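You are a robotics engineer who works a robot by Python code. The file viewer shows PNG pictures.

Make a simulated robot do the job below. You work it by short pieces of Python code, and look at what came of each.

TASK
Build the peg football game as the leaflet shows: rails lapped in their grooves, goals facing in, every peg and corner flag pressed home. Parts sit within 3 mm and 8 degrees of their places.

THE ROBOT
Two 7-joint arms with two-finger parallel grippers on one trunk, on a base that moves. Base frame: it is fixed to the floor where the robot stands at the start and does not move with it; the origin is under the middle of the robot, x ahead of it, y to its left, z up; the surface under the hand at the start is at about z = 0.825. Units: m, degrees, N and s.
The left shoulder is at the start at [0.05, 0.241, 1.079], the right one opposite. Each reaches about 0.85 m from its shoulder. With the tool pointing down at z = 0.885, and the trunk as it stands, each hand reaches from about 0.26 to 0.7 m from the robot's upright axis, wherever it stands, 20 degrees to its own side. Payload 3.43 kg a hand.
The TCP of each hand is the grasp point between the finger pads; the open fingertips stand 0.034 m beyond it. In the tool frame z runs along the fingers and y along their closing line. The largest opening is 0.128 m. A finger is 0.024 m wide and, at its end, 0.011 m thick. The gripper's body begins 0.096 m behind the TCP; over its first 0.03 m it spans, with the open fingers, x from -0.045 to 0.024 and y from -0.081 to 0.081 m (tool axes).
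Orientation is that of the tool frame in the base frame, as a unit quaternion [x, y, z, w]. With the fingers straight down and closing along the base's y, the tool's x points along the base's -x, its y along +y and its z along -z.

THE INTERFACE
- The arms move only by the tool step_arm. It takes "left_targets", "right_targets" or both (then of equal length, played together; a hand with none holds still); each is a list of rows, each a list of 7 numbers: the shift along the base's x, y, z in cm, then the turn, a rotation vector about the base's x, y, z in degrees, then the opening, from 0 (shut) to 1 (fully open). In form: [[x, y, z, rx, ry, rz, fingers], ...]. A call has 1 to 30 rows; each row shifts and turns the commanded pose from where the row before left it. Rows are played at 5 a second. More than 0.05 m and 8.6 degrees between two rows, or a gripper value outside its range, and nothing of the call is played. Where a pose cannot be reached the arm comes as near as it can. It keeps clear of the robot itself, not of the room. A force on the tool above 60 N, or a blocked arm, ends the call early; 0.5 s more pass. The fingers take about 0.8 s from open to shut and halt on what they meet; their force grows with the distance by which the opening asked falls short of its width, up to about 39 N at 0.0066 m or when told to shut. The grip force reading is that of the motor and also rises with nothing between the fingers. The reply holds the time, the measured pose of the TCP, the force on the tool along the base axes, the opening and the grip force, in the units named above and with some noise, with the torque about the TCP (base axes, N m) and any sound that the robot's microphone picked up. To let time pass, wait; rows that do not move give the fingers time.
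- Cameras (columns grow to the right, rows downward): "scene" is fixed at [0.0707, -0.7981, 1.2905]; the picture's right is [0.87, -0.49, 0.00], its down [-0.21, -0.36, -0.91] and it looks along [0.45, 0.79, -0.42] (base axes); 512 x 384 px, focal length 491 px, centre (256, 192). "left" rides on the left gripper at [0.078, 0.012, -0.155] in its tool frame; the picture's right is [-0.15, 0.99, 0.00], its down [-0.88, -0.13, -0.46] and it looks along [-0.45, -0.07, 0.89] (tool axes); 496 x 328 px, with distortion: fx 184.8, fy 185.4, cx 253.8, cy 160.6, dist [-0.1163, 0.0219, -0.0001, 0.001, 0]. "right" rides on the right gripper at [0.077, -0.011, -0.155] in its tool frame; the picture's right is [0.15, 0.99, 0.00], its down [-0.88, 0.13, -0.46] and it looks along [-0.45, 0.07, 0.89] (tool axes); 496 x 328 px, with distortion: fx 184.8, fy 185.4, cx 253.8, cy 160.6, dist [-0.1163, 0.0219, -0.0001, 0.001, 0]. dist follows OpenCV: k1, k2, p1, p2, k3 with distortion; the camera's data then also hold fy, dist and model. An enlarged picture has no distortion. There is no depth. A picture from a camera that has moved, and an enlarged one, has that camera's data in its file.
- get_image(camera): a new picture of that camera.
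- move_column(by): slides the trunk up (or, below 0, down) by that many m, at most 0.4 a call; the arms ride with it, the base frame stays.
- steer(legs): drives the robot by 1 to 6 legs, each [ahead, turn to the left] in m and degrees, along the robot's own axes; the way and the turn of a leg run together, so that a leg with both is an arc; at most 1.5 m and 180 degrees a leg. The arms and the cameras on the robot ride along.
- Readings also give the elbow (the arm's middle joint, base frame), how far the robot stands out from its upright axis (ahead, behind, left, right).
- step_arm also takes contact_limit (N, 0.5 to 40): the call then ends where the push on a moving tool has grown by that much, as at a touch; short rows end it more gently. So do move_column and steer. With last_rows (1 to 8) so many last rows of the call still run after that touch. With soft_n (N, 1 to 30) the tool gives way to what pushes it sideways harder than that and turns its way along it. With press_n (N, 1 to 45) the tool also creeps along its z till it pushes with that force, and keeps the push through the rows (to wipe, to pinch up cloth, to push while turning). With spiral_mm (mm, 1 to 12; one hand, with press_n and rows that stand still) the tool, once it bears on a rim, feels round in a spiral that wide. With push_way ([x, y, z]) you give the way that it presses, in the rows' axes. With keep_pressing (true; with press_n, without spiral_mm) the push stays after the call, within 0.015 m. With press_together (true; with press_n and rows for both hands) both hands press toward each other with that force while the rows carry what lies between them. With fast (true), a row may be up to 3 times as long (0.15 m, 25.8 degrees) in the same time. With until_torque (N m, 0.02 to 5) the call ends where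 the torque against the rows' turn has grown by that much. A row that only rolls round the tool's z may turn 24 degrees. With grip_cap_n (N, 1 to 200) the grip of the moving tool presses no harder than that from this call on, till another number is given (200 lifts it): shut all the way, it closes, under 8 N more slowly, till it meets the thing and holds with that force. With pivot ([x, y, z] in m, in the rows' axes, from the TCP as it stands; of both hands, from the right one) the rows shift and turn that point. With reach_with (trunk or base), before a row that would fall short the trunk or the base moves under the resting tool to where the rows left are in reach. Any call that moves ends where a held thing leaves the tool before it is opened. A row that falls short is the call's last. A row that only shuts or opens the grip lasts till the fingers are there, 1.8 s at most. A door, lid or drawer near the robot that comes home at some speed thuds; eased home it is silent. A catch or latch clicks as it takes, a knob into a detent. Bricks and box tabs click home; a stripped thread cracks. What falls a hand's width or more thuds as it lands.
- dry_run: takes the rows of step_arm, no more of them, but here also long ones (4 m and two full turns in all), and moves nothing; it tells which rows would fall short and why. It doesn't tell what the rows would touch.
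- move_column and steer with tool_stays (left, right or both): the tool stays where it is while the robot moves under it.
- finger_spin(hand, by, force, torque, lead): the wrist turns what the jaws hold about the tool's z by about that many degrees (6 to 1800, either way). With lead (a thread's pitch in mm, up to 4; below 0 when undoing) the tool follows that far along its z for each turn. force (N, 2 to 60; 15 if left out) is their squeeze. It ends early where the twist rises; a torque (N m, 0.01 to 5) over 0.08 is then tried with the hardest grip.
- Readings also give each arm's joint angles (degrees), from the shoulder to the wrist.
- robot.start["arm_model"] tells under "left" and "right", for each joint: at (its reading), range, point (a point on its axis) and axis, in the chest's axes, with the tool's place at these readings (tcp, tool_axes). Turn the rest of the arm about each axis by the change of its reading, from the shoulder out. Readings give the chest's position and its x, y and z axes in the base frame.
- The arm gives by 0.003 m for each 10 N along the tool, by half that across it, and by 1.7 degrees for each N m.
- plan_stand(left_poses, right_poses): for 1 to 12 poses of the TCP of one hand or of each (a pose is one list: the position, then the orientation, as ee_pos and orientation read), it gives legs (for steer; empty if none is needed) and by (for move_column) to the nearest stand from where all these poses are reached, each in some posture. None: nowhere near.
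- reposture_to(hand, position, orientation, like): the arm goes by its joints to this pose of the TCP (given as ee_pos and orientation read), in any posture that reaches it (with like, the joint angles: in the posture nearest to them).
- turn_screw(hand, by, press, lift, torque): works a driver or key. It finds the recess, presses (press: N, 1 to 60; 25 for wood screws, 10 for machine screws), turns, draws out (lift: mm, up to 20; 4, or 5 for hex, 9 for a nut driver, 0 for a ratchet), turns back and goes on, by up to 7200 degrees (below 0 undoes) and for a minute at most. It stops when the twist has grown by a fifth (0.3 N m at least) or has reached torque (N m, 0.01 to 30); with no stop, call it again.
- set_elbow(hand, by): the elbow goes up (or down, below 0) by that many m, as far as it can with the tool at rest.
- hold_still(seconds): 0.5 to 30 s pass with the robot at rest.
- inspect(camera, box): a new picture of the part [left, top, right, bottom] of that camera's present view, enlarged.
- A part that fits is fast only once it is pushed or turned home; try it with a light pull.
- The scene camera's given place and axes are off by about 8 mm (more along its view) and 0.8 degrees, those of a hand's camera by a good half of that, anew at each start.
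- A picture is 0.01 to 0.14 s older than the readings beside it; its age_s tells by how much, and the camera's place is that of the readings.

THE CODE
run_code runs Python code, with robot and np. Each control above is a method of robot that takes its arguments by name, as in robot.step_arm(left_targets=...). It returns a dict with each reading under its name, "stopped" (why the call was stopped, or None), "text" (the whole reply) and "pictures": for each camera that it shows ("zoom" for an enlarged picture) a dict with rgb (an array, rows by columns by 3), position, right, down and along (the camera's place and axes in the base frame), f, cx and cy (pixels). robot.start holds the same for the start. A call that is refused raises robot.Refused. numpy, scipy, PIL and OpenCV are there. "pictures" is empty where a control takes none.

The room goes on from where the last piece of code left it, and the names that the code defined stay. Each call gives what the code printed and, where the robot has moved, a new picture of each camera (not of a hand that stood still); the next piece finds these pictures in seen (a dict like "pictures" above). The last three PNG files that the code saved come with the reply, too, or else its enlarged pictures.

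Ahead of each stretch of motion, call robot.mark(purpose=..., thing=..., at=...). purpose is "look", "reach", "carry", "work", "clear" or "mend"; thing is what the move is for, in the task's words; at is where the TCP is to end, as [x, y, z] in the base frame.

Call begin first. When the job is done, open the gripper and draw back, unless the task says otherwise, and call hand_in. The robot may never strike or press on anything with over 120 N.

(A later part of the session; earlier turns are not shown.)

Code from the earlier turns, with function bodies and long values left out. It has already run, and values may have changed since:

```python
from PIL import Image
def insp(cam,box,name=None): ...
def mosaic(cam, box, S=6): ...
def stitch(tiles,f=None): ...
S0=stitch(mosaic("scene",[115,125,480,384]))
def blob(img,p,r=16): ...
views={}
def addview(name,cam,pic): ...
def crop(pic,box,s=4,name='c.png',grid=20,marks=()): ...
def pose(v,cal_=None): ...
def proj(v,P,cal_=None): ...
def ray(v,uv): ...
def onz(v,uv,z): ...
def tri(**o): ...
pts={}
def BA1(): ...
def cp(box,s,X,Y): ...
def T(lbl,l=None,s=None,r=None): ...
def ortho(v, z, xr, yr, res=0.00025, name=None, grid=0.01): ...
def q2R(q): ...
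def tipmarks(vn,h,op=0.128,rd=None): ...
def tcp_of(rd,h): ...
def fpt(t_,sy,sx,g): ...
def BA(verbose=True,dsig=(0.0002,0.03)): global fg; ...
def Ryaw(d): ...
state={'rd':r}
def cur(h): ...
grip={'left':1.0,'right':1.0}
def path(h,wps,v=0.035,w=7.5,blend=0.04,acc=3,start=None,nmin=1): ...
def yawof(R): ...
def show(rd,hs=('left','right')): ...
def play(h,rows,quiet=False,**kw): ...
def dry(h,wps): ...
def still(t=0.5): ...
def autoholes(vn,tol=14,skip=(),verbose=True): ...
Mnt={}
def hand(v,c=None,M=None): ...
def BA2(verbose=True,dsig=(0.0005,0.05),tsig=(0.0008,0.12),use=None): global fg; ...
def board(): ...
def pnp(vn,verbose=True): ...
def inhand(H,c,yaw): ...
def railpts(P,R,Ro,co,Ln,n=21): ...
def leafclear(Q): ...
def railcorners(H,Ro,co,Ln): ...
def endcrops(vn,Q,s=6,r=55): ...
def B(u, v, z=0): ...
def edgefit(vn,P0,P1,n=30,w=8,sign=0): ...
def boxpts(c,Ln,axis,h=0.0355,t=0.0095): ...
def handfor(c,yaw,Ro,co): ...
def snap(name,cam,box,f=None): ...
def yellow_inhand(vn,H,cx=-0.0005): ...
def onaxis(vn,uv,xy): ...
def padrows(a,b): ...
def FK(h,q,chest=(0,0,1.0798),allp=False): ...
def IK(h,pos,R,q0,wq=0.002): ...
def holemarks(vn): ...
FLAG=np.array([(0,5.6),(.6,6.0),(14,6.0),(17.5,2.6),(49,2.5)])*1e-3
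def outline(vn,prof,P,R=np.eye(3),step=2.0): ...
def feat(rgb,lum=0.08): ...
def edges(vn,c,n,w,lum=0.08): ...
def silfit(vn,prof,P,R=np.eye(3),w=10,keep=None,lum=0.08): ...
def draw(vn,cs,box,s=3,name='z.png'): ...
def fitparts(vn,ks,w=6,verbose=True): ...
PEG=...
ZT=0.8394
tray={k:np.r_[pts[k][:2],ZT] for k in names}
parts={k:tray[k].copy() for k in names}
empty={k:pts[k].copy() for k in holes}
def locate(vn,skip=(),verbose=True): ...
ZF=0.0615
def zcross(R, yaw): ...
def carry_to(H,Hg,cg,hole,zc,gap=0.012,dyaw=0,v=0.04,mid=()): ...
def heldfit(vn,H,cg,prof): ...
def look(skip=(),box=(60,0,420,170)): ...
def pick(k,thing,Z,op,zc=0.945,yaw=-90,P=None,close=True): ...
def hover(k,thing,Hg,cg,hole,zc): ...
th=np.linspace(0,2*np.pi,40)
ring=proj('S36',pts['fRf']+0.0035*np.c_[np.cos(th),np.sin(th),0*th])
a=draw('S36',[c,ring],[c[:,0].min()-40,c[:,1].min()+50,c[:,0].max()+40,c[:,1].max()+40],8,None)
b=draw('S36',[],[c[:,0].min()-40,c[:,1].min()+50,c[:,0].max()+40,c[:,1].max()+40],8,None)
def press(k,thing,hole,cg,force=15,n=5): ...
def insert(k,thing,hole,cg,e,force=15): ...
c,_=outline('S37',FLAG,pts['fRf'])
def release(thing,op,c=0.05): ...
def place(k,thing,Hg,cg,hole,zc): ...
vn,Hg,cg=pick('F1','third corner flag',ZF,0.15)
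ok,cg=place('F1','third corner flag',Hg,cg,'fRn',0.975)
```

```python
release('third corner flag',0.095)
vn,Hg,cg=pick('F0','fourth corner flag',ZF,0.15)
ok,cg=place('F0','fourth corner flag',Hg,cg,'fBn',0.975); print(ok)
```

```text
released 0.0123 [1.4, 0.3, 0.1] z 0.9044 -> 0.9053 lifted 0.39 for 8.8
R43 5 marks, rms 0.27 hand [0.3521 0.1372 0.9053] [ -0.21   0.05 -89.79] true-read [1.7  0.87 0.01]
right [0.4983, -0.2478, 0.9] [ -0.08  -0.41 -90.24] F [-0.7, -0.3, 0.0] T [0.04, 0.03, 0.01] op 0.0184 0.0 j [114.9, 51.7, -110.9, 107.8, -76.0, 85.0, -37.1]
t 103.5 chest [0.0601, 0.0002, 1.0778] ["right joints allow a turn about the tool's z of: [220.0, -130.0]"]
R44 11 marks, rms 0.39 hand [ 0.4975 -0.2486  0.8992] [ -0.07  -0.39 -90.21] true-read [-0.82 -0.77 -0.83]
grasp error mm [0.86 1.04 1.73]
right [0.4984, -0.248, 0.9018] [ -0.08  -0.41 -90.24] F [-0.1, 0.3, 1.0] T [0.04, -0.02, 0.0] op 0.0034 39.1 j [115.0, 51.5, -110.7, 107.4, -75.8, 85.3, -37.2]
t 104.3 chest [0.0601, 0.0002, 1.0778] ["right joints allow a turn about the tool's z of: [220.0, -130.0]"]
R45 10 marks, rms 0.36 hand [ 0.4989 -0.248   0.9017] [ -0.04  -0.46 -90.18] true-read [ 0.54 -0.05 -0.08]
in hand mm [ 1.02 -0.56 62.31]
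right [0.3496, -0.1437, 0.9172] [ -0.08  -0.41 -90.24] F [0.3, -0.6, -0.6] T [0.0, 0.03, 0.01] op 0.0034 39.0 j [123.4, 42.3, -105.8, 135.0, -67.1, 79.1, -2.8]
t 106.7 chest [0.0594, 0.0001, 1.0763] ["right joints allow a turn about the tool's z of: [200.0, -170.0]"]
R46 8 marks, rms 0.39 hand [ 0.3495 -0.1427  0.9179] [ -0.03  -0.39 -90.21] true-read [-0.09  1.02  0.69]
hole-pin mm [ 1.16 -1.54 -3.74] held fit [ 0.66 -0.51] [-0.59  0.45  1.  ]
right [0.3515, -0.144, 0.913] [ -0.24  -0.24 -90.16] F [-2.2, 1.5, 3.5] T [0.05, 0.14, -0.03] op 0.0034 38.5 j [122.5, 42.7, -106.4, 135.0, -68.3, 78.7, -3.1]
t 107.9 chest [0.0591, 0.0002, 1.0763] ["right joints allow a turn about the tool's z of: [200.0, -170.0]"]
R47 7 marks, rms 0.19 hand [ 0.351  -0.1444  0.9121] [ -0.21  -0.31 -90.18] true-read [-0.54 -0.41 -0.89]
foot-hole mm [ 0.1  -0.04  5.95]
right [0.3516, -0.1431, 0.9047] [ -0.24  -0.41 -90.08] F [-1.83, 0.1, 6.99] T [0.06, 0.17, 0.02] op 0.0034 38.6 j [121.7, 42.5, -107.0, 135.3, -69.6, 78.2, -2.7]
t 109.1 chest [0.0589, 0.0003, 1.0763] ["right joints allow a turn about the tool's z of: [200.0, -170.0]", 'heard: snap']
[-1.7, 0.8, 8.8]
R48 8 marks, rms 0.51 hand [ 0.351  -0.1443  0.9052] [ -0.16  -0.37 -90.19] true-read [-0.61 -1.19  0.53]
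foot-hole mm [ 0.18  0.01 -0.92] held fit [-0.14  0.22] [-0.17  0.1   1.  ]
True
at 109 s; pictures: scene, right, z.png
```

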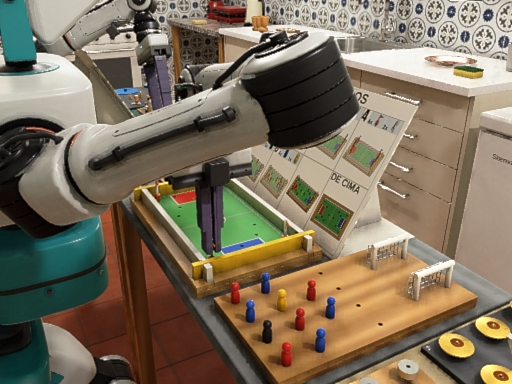

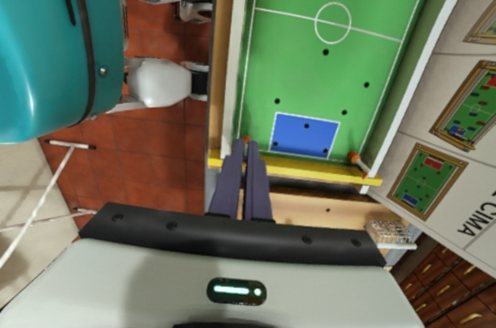

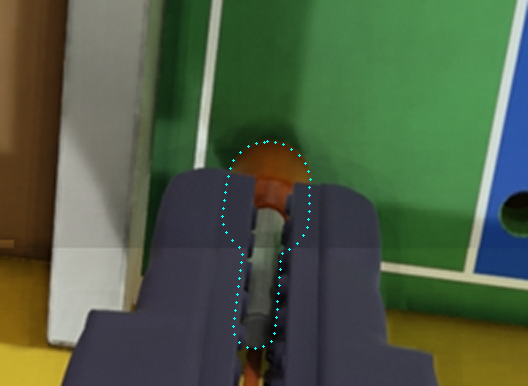

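```python
ZC=0.8817
a=ortho('R22',ZC,(0.56,0.675),(-0.39,-0.24),res=0.00015,grid=0.005); Image.fromarray(a).save('z.png')
G={}
for g,y0 in (('G0',-0.2685),('G1',-0.3712)):
    for vn in ('R22','R0','R19'):
        if 'rgb' not in views[vn]['pic']: continue
        ys=[]
        for s in (-1,1):
            # silhouette of the crossbar: a plane through the camera, touching the cylinder
            pc=pose(views[vn])[1]; d=np.array([0,y0-pc[1],ZC-pc[2]]); d/=np.linalg.norm(d); nrm=np.array([0,-d[2],d[1]])*s*0.0045
            e=edgefit(vn,np.array([0.59,y0,ZC])+nrm,np.array([0.645,y0,ZC])+nrm,n=9,w=6)
            ys.append(np.array([onz(vn,q,ZC+nrm[2])[1]-nrm[1] for q in e]))
        print(g,vn,np.round(np.median(ys[0])*1e3,2),np.round(np.median(ys[1])*1e3,2),np.round(ys[0]*1e3,1))
print(tri(S0=(1805.5,906.5),R0=(133,758.5)),tri(S0=(1548,730),R0=(320.5,781.5)))
print('post feet',[onz('S0',p,ZT) for p in [(1799.5,1041.5),(1990,965.5),(1548,857),(1731,794)]])
crop(S0,[1490,640,1790,890],4,'c1.png');
```

```text
G0 R22 -267.46 -267.94 [-267.4 -267.5 -267.5 -267.5 -267.5 -267.4 -267.5 -267.5 -267.5]
G0 R0 -267.54 -266.22 [-267.5 -267.5 -267.5 -267.5 -267.5 -267.6 -267.7 -267.6 -267.6]
G0 R19 -267.54 -266.18 [-267.5 -267.5 -267.5 -267.5 -267.5 -267.5 -267.6 -267.6 -267.8]
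G1 R22 -371.47 -371.56 [-371.5 -371.5 -371.5 -371.5 -371.5 -371.5 -371.5 -371.5 -371.5]
G1 R0 -371.43 -371.34 [-371.4 -371.4 -371.4 -371.5 -371.4 -371.4 -371.4 -371.5 -371.5]
G1 R19 -371.49 -371.38 [-371.5 -371.4 -371.4 -371.5 -371.5 -371.5 -371.5 -371.5 -371.5]
(array([ 0.5789, -0.3711,  0.8818]), [array([-0.5,  0.2]), array([-0.1,  0.2])]) (array([ 0.5788, -0.2769,  0.8825]), [array([-0.5,  0.2]), array([-0.1,  0.2])])
post feet [array([ 0.5847, -0.3713,  0.8394]), array([ 0.6526, -0.3714,  0.8394]), array([ 0.5852, -0.2761,  0.8394]), array([ 0.6534, -0.2763,  0.8394])]
at 109 s; pictures: z.png, c1.png
```

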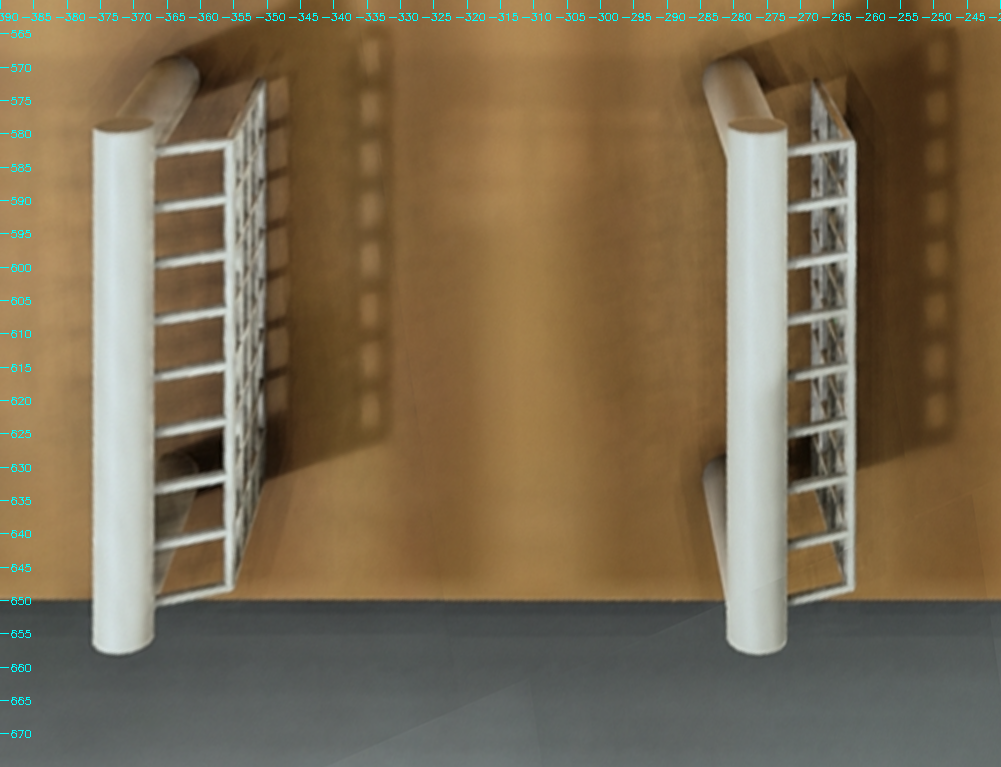

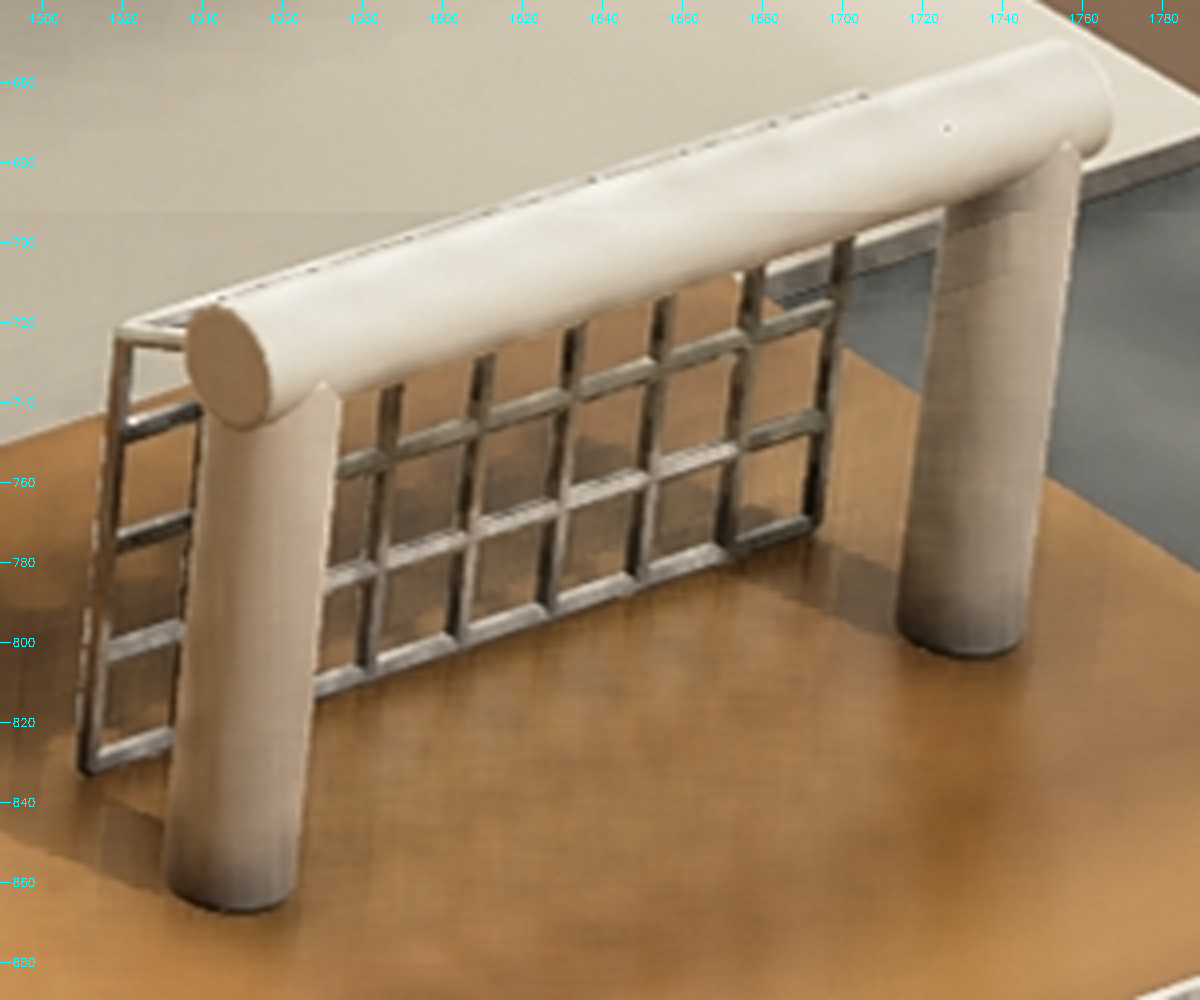

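```python
lv=snap('L49','left',[0,0,170,170],700); lv['d']=np.zeros(6); autoholes('L49',tol=12,verbose=False); pnp('L49')
H=hand('R48'); m=Mnt['right'][:3]
bx=np.array([[m[0]+a,m[1]+b,m[2]+c] for a in(-.025,.025) for b in(-.025,.025) for c in(-.03,.012)])
crop(lv['pic'],[0,0,1100,1100],1,'z.png',grid=100,marks=proj('L49',H[1]+bx@H[0].T)); print(proj('L49',H[1]+H[0]@m))
```

```text
L49 11 holes
L49 d [ 0.26  0.25 -0.11] [ 0.027 -0.01   0.033] rms 0.14 hand [0.4504 0.3705 0.9994] [-19.76  -0.3    0.16] true-read [ 0.48 -0.95  0.55]
[-220.0895  473.9069]
at 109 s; pictures: z.png
```

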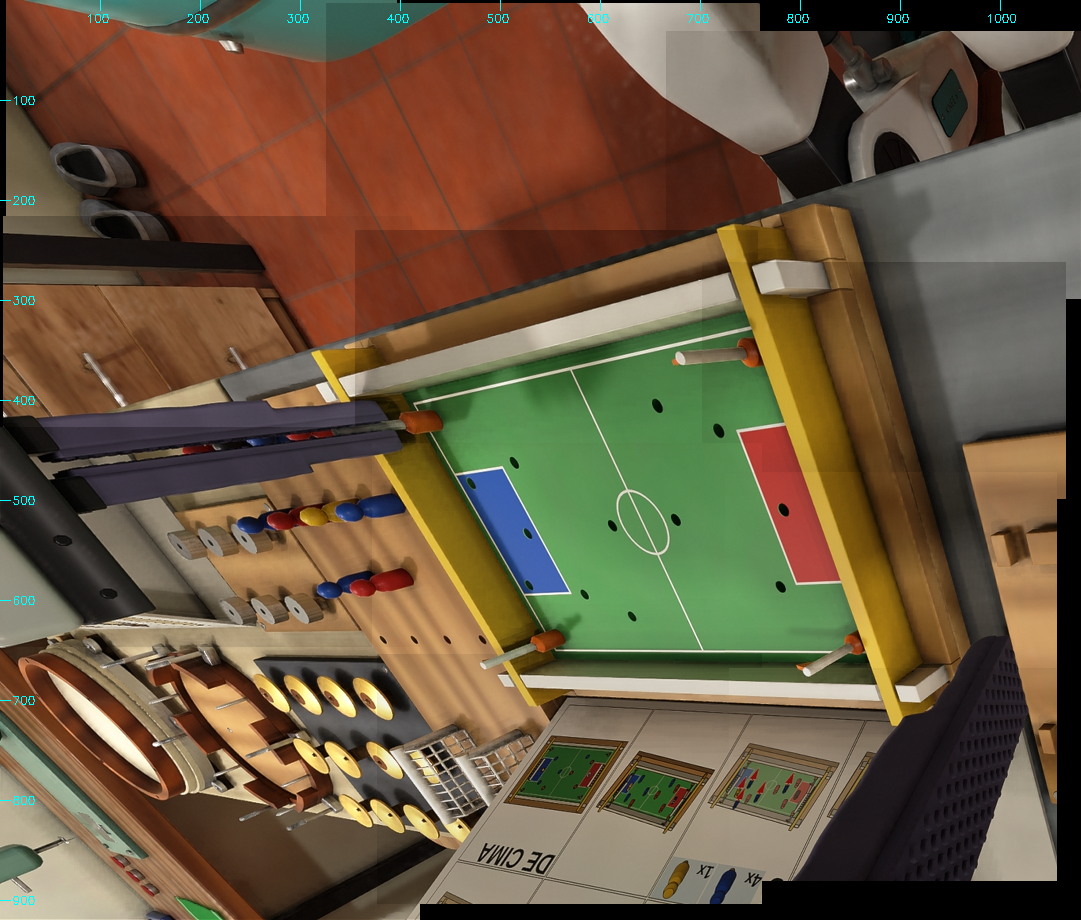

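```python
print('leaflet corner',onz('R22',(1038,165),0.826),onz('R22',(1062,38),0.826))
release('fourth corner flag',0.095)
tray['G0']=np.array([0.618,-0.2765,ZT]); tray['G1']=np.array([0.618,-0.3715,ZT]); ZG=0.052
def reach_goal(k,thing,via,yaw=-90,op=0.73,zc=0.945):
    vn,H=look(skip=(state.get('last'),)); pt=tray[k]+[0,0,ZG]
    robot.mark(purpose="reach",thing=thing,at=[float(a) for a in pt])
    rows,_=path('right',[((H[1][0],H[1][1],zc),H[0],grip['right']),((via[0],via[1],zc),Ryaw(yaw),op),((pt[0],pt[1],zc),Ryaw(yaw),op),(pt,Ryaw(yaw),op)],v=0.045,blend=0.025,start=(H[1],H[0]))
    t=robot.dry_run(right_targets=rows)['text']; assert 'every row' in t,t
    rd=play('right',rows+[[0,0,0,0,0,0,op]]); assert not rd['stopped']
    vn,H=look(box=(0,0,420,170)); e=pt-H[1]; print('grasp error mm',np.round(e*1e3,2)); return vn,H,e
def goalmarks(P,R=np.eye(3)):
    th=np.linspace(0,2*np.pi,24); out=[]
    for s in(1,-1):
        out.append(P+np.c_[np.full(24,s*0.0392),0.0045*np.cos(th),0.0423+0.0045*np.sin(th)]@R.T)
        out.append(P+np.c_[s*0.034+0.0045*np.cos(th),0.0045*np.sin(th),0*th]@R.T)
    for s in(1,-1): out.append(P+np.c_[np.linspace(-.039,.039,40),np.full(40,s*0.0045*.9),np.full(40,0.0423-s*0.0045*.43)]@R.T)
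    return out
def drawgoal(vn,P,R=np.eye(3),s=3,name='z.png'):
    cs=[np.repeat(proj(vn,m),2,0) for m in goalmarks(P,R)]; c=np.vstack(cs)
    return draw(vn,cs,[c[:,0].min()-50,c[:,1].min()-70,c[:,0].max()+50,c[:,1].max()+40],s,name)
vn,H,e=reach_goal('G0','goal for the red end',(0.53,-0.28)); drawgoal(vn,tray['G0']);
```

```text
leaflet corner [ 0.5551 -0.2125  0.826 ] [ 0.5544 -0.1862  0.826 ]
released 0.0123 [0.0, 0.3, 0.1] z 0.9047 -> 0.9073 lifted 0.39 for 8.8
R49 7 marks, rms 0.46 hand [ 0.3508 -0.1446  0.9064] [  0.09   0.07 -90.18] true-read [-0.39  0.47 -0.92]
right [0.6185, -0.2787, 0.8914] [ -0.24  -0.24 -90.  ] F [0.7, -0.6, 0.0] T [-0.02, 0.0, -0.02] op 0.0934 0.0 j [107.8, 38.2, -110.8, 73.3, -74.0, 85.4, -58.3]
t 112.6 chest [0.0595, 0.0, 1.0764] ["right joints allow a turn about the tool's z of: [240.0, -110.0]"]
R50 9 marks, rms 0.59 hand [ 0.6188 -0.2779  0.8915] [ -0.21  -0.26 -89.85] true-read [0.34 0.78 0.13]
grasp error mm [-0.84  1.42 -0.13]
at 113 s; pictures: scene, right, z.png
```

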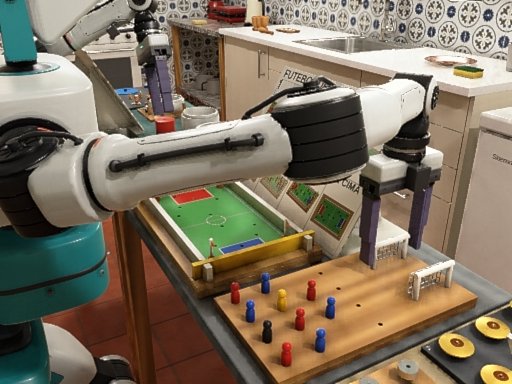

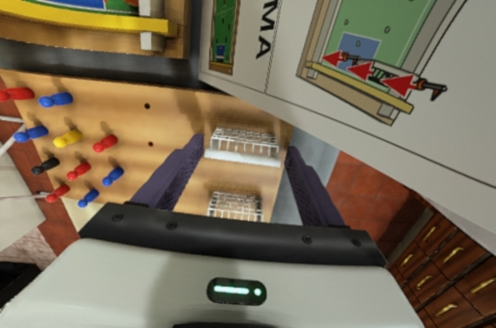

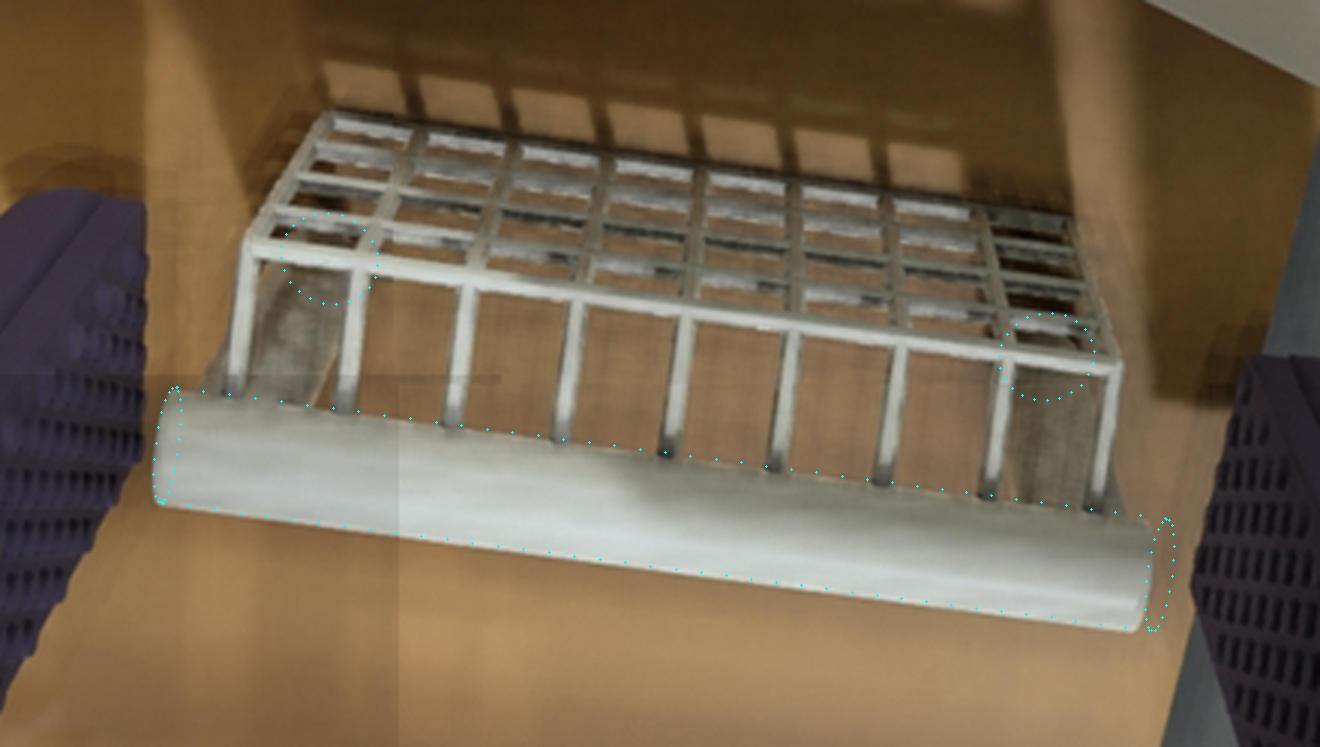

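```python
tray['G0'][0]=tray['G1'][0]=0.6172
def goalmarks(P,R=np.eye(3)):
    th=np.linspace(0,2*np.pi,24); out=[]
    for s in(1,-1):
        out.append(P+np.c_[np.full(24,s*0.0385),0.0045*np.cos(th),0.0423+0.0045*np.sin(th)]@R.T)
        out.append(P+np.c_[s*0.034+0.0045*np.cos(th),0.0045*np.sin(th),0*th]@R.T)
    for s in(1,-1): out.append(P+np.c_[np.linspace(-.038,.038,40),np.full(40,s*0.0045*.9),np.full(40,0.0423-s*0.0045*.43)]@R.T)
    out.append(P+np.c_[np.linspace(-.034,.034,9),np.full(9,0.0152),np.full(9,0.0365)]@R.T)
    out.append(P+np.c_[np.linspace(-.034,.034,9),np.full(9,0.0152),np.full(9,0.004)]@R.T)
    return out
rd=play('right',[[-0.15,0.1,0,0,0,0,0.66],[0,0,0,0,0,0,0.0]],quiet=True); rd=play('right',[[0]*7])
vn,Hg=look(box=(0,0,420,170)); cg=Hg[0].T@(tray['G0']-Hg[1]); print('in hand',cg*1e3); vg=vn; drawgoal(vn,tray['G0']);
```

```text
right [0.6179, -0.2753, 0.8912] [ -0.16  -0.16 -90.  ] F [0.18, -0.21, 0.03] T [0.01, 0.02, 0.02] op 0.0756 39.1 j [107.9, 38.3, -110.7, 73.8, -74.1, 85.4, -57.8]
t 114.2 chest [0.0594, 0.0001, 1.0764] ["right joints allow a turn about the tool's z of: [240.0, -110.0]"]
R51 9 marks, rms 0.62 hand [ 0.6176 -0.276   0.892 ] [ -0.1   -0.23 -89.89] true-read [-0.32 -0.72  0.81]
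in hand [-0.271  -0.2956 52.6144]
at 114 s; pictures: scene, right, z.png
```

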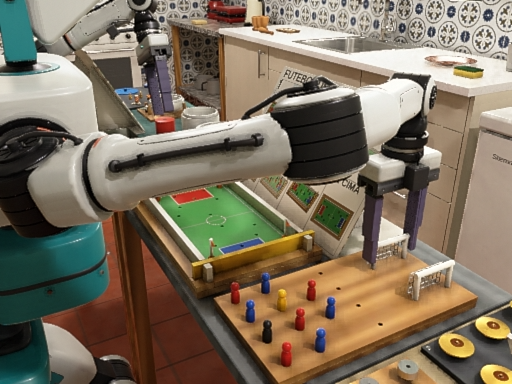

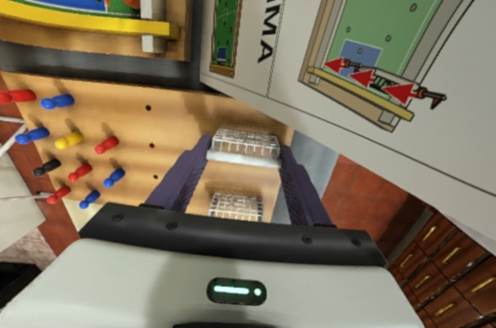

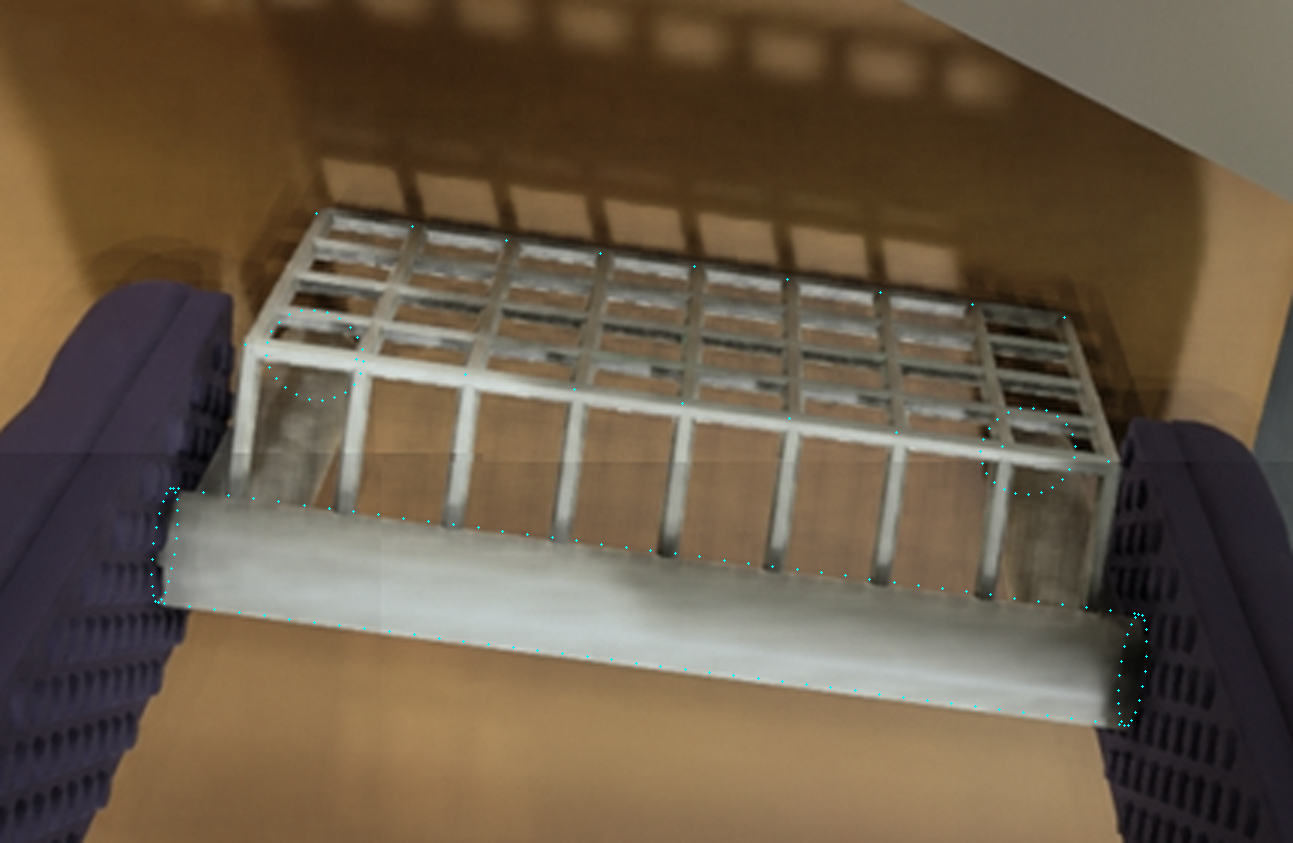

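```python
cg[1]=-0.00005
gR=(pts['gRn']+pts['gRf'])/2; gB=(pts['gBn']+pts['gBf'])/2
robot.mark(purpose="carry",thing="goal for the red end",at=[float(a) for a in gR+[0,0,cg[2]]])
rows=carry_to(Hg,Hg,cg,gR,0.967,gap=0.013,v=0.045,mid=[((0.49,-0.265,0.967),Hg[0])])
t=robot.dry_run(right_targets=rows+[[0,0,-1.5,0,0,0,0]])['text']; assert 'every row' in t,t
rd=play('right',rows)
for s in(1,-1): empty['hG0%d'%s]=tray['G0']+[s*0.034,0,0]
vn,H=look(skip=('gRn','gRf'))
Rg=H[0]@Hg[0].T; P=H[1]+H[0]@cg
for s,k in((-1,'gRn'),(1,'gRf')): print(k,'hole-pin',np.round((pts[k]-(P+Rg@[s*0.034,0,-0.008]))*1e3,2))
drawgoal(vn,P,Rg,name='c1.png')
s=snap('S52','scene',[165,150,235,215]); th=np.linspace(0,2*np.pi,30)
cs=[np.repeat(proj('S52',m),2,0) for m in goalmarks(P,Rg)]+[proj('S52',pts[k]+0.0035*np.c_[np.cos(th),np.sin(th),0*th]) for k in('gRn','gRf')]; c=np.vstack(cs)
draw('S52',cs,[c[:,0].min()-30,c[:,1].min()-10,c[:,0].max()+30,c[:,1].max()+20],5);
```

```text
right [0.4216, 0.1395, 0.908] [ -0.16  -0.16 -90.  ] F [-0.2, -0.5, 0.0] T [-0.01, 0.0, -0.01] op 0.0756 38.4 j [114.0, -12.6, -102.1, 78.7, -63.0, 79.0, -4.0]
t 118.2 chest [0.0594, 0.0001, 1.0764] ["right joints allow a turn about the tool's z of: [60.0, -170.0]"]
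R52 3 marks, rms 0.03 hand [0.4222 0.1386 0.9086] [ -0.1   -0.2  -89.85] true-read [ 0.59 -0.95  0.55]
gRn hole-pin [ 0.63 -0.11 -4.02]
gRf hole-pin [ 0.52 -0.14 -3.96]
at 118 s; pictures: scene, right, c1.png, z.png
```

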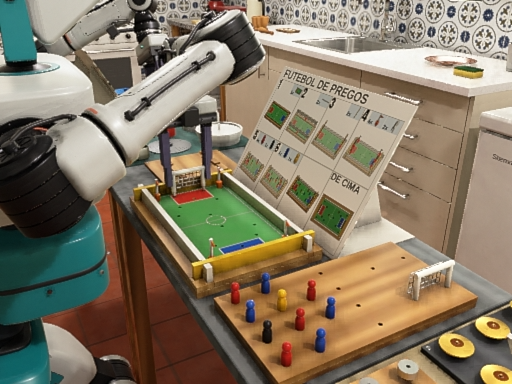

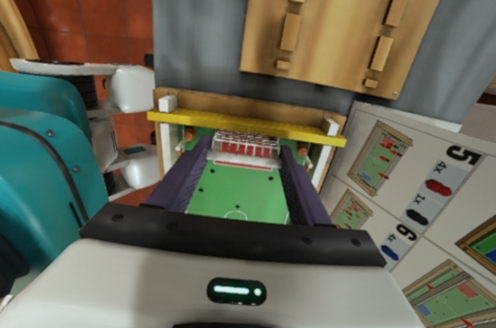

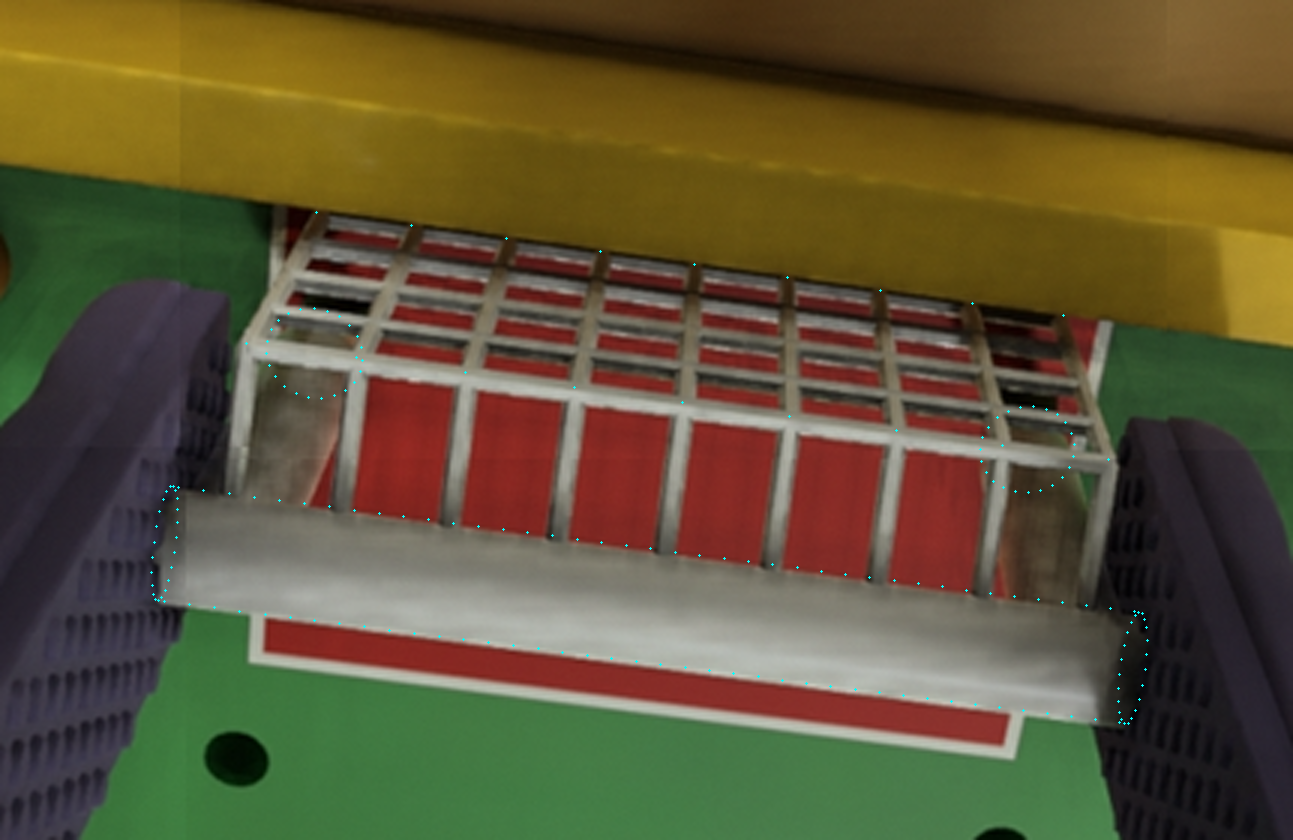

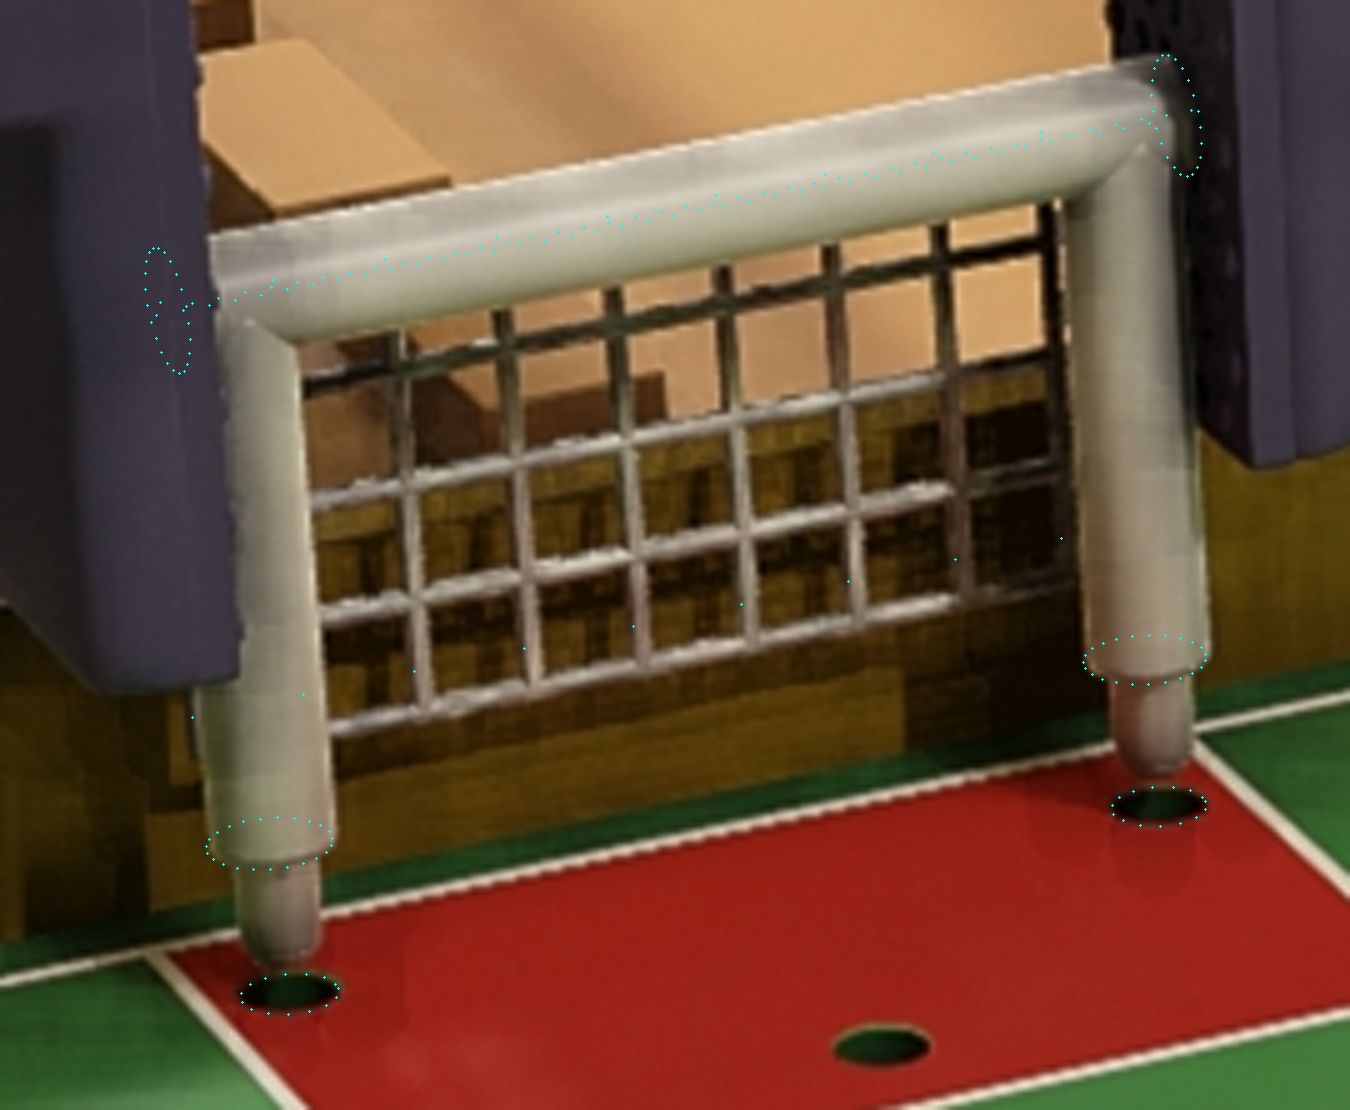

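```python
def goalshot(sn,box,P,Rg,s_=5):
    s=snap(sn,'scene',box); cs=[np.repeat(proj(sn,m),2,0) for m in goalmarks(P,Rg)[:4]]; c=np.vstack(cs)
    draw(sn,cs,[c[:,0].min()-30,c[:,1].min()-10,c[:,0].max()+30,c[:,1].max()+20],s_)
rd=play('right',[[0.04,-0.01,-0.1,0,0,0,0]]+[[0,0,-0.205,0,0,0,0]]*3,contact_limit=6)
vn,H=look(skip=('gRn','gRf')); g=H[1]+H[0]@cg-gR; print('foot-hole',g*1e3)
if g[2]<0.0085 and np.hypot(*g[:2])<0.0012:
    robot.mark(purpose="work",thing="goal for the red end",at=[float(a) for a in gR+[0,0,cg[2]]])
    rd=play('right',[[0]*7]*5,press_n=20); print(rd['right_wrist_force'])
    vn,H=look(skip=('gRn','gRf')); g=H[1]+H[0]@cg-gR; print('foot-hole',g*1e3)
goalshot('S53',[165,150,235,215],gR,np.eye(3))
```

```text
right [0.4233, 0.1398, 0.9005] [ -0.08  -0.08 -89.84] F [-0.2, 2.2, 0.9] T [0.16, -0.01, 0.0] op 0.0756 38.8 j [113.4, -12.5, -102.6, 79.2, -63.6, 78.1, -3.8]
t 119.4 chest [0.0594, 0.0003, 1.0764] ["right joints allow a turn about the tool's z of: [60.0, -170.0]"]
R53 3 marks, rms 0.05 hand [0.4222 0.139  0.9021] [ -0.05   0.   -89.81] true-read [-1.14 -0.8   1.62]
foot-hole [-0.5509  0.7446  5.558 ]
right [0.4221, 0.1389, 0.895] [ -0.08   0.24 -89.92] F [-0.38, 1.4, 11.41] T [0.11, 0.11, 0.07] op 0.0756 38.6 j [112.6, -12.5, -103.1, 79.3, -64.1, 77.4, -3.8]
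t 120.6 chest [0.0595, -0.0007, 1.077] ["right joints allow a turn about the tool's z of: [70.0, -170.0]"]
[-1.0, 0.9, 20.3]
R54 3 marks, rms 0.08 hand [0.4225 0.1387 0.8958] [ -0.16   0.25 -89.87] true-read [ 0.37 -0.17  0.84]
foot-hole [-0.335   0.7018 -0.72  ]
at 121 s; pictures: scene, right, z.png
```

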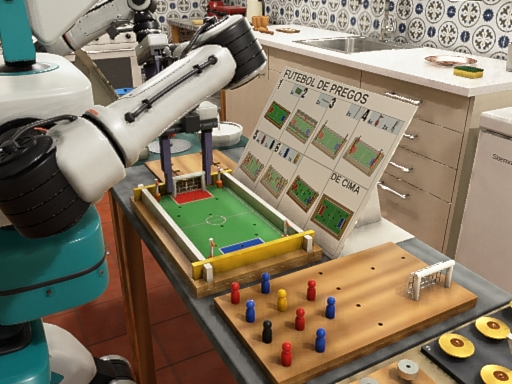

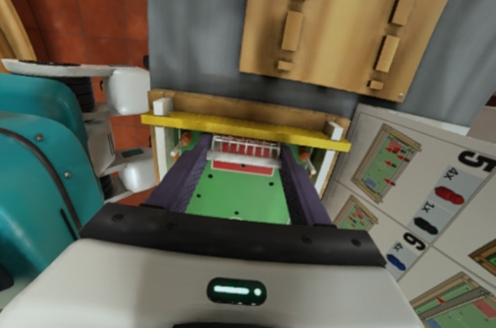

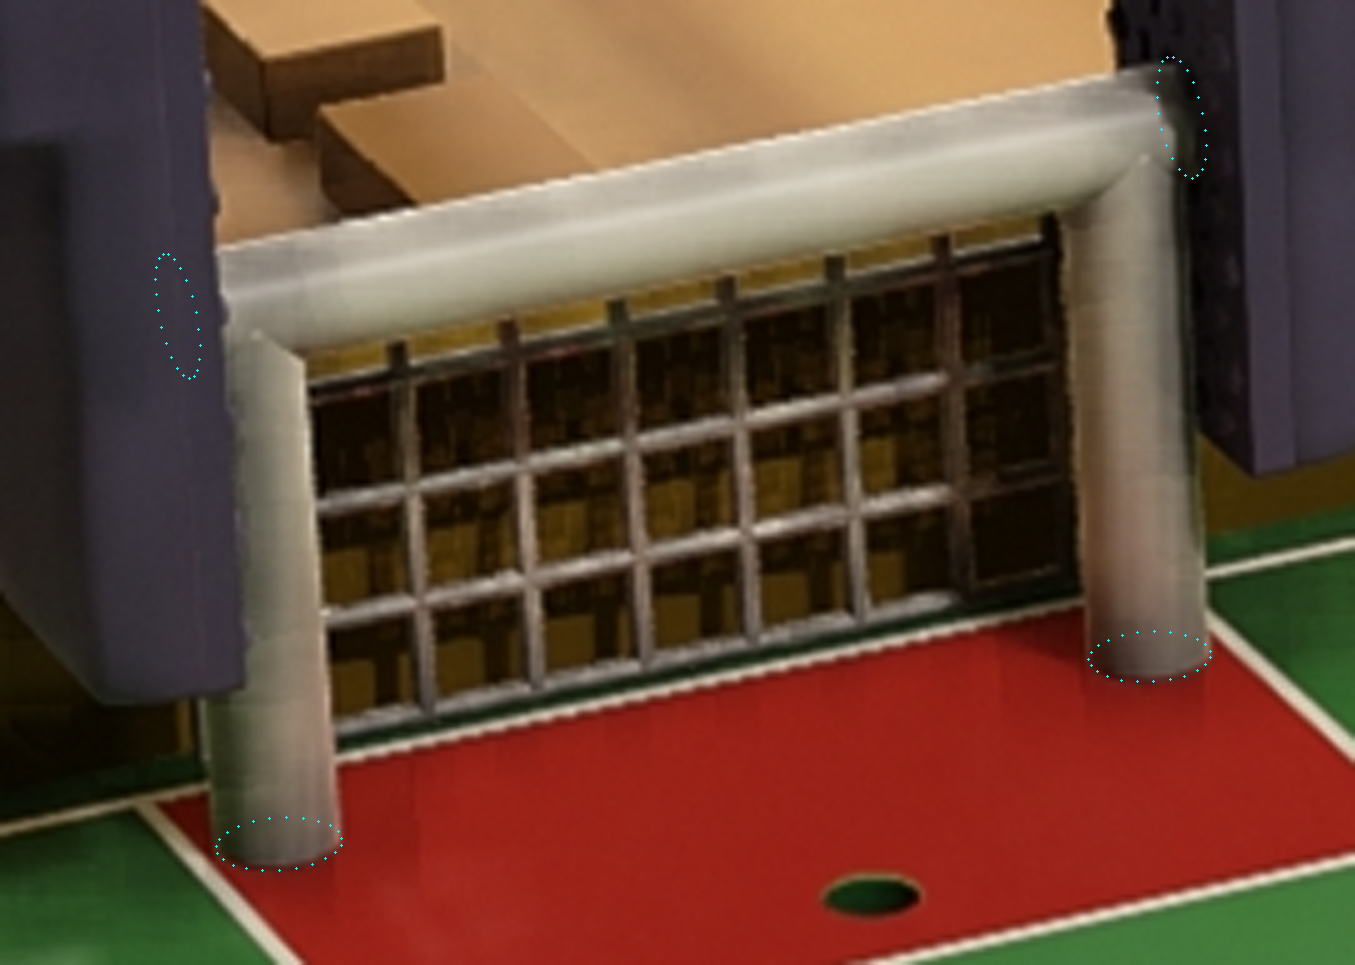

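```python
empty.pop('gRn'); empty.pop('gRf'); state['last']=None
release('goal for the red end',0.67,c=0.035)
vn,H=look(); pt=tray['G1']+[0,0,ZG]; op=0.73
robot.mark(purpose="reach",thing="goal for the blue end",at=[float(a) for a in pt])
rows,poses=path('right',[((H[1][0],H[1][1],0.95),H[0],0.67),((0.45,-0.10,0.955),Ryaw(-165),op),((0.52,-0.32,0.95),Ryaw(-240),op),((pt[0],pt[1],0.945),Ryaw(-270),op),(pt,Ryaw(-270),op)],v=0.045,w=8.4,blend=0.02,acc=2.5,start=(H[1],H[0]))
body=np.array([[x,y,z] for x in(-.05,.03) for y in(-.09,.09) for z in(-.096,-.13)]+[[.086+a,b,-.159+c] for a in(-.025,.025) for b in(-.03,.03) for c in(-.02,.03)]+[[x,y,.034] for x in(-.012,.012) for y in(-.06,.06)])
print(len(rows),min(leafclear(P+body@R.T) for P,R in poses),[round(r_[5],1) for r_ in rows])
t=robot.dry_run(right_targets=rows[:30])['text']; print(t)
```

```text
released 0.0859 [0.2, -0.1, 0.6] z 0.895 -> 0.8929 lifted 0.68 for 20.3
R55 3 marks, rms 0.04 hand [0.4219 0.1379 0.8936] [ -0.04  -0.39 -89.87] true-read [-0.65 -0.8   0.66]
26 0.04447185439519066 [0.0, -0.2, -7.7, -8.2, -8.2, -8.2, -8.2, -8.2, -8.2, -8.2, -8.2, -8.2, -8.2, -8.2, -8.2, -8.2, -8.2, -8.2, -8.2, -8.2, -8.2, -8.2, -8.2, -7.4, -0.1, 0.0]
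every row is in reach
at 121 s; pictures: scene, right, z.png
```

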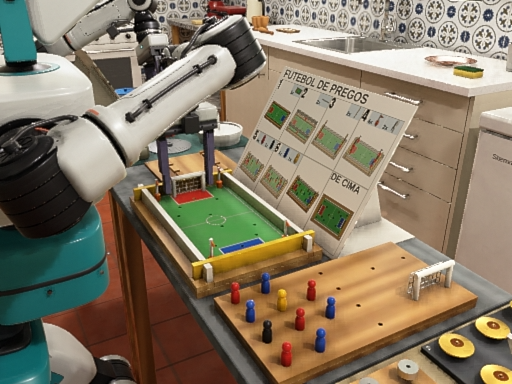

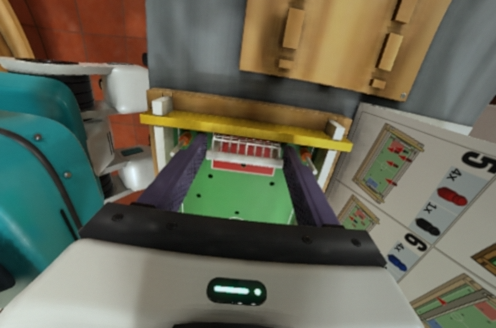

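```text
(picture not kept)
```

```python
rows,poses=path('right',[((H[1][0],H[1][1],0.955),H[0],0.67),((0.45,-0.10,0.958),Ryaw(-165),op),((0.52,-0.32,0.955),Ryaw(-242),op),((pt[0],pt[1],0.955),Ryaw(-270),op),(pt+[0,0,0.036],Ryaw(-270),op)],v=0.045,w=8.4,blend=0.02,acc=2,start=(H[1],H[0]))
rows+=[[0,0,-1.6,0,0,0,op],[0,0,-1.3,0,0,0,op],[0,0,-0.7,0,0,0,op]]; print(len(rows))
rd=play('right',rows)
vn,H=look(box=(60,0,496,200)); e=pt-H[1]; print('grasp error mm',np.round(e*1e3,2)); drawgoal(vn,tray['G1']);
```

```text
28
right [0.6185, -0.3719, 0.8912] [-0.    0.16 89.84] F [0.8, -0.1, 1.0] T [0.01, 0.0, 0.0] op 0.0929 0.1 j [114.4, 44.0, -124.0, 68.9, -67.9, 81.7, 108.3]
t 127.3 chest [0.061, 0.0003, 1.0763] ["right joints allow a turn about the tool's z of: [70.0, -280.0]"]
R56 11 marks, rms 0.61 hand [ 0.6171 -0.3703  0.8914] [-0.02  0.2  89.92] true-read [-1.4   1.6   0.23]
grasp error mm [ 0.1  -1.2  -0.03]
at 127 s; pictures: scene, right, z.png
```

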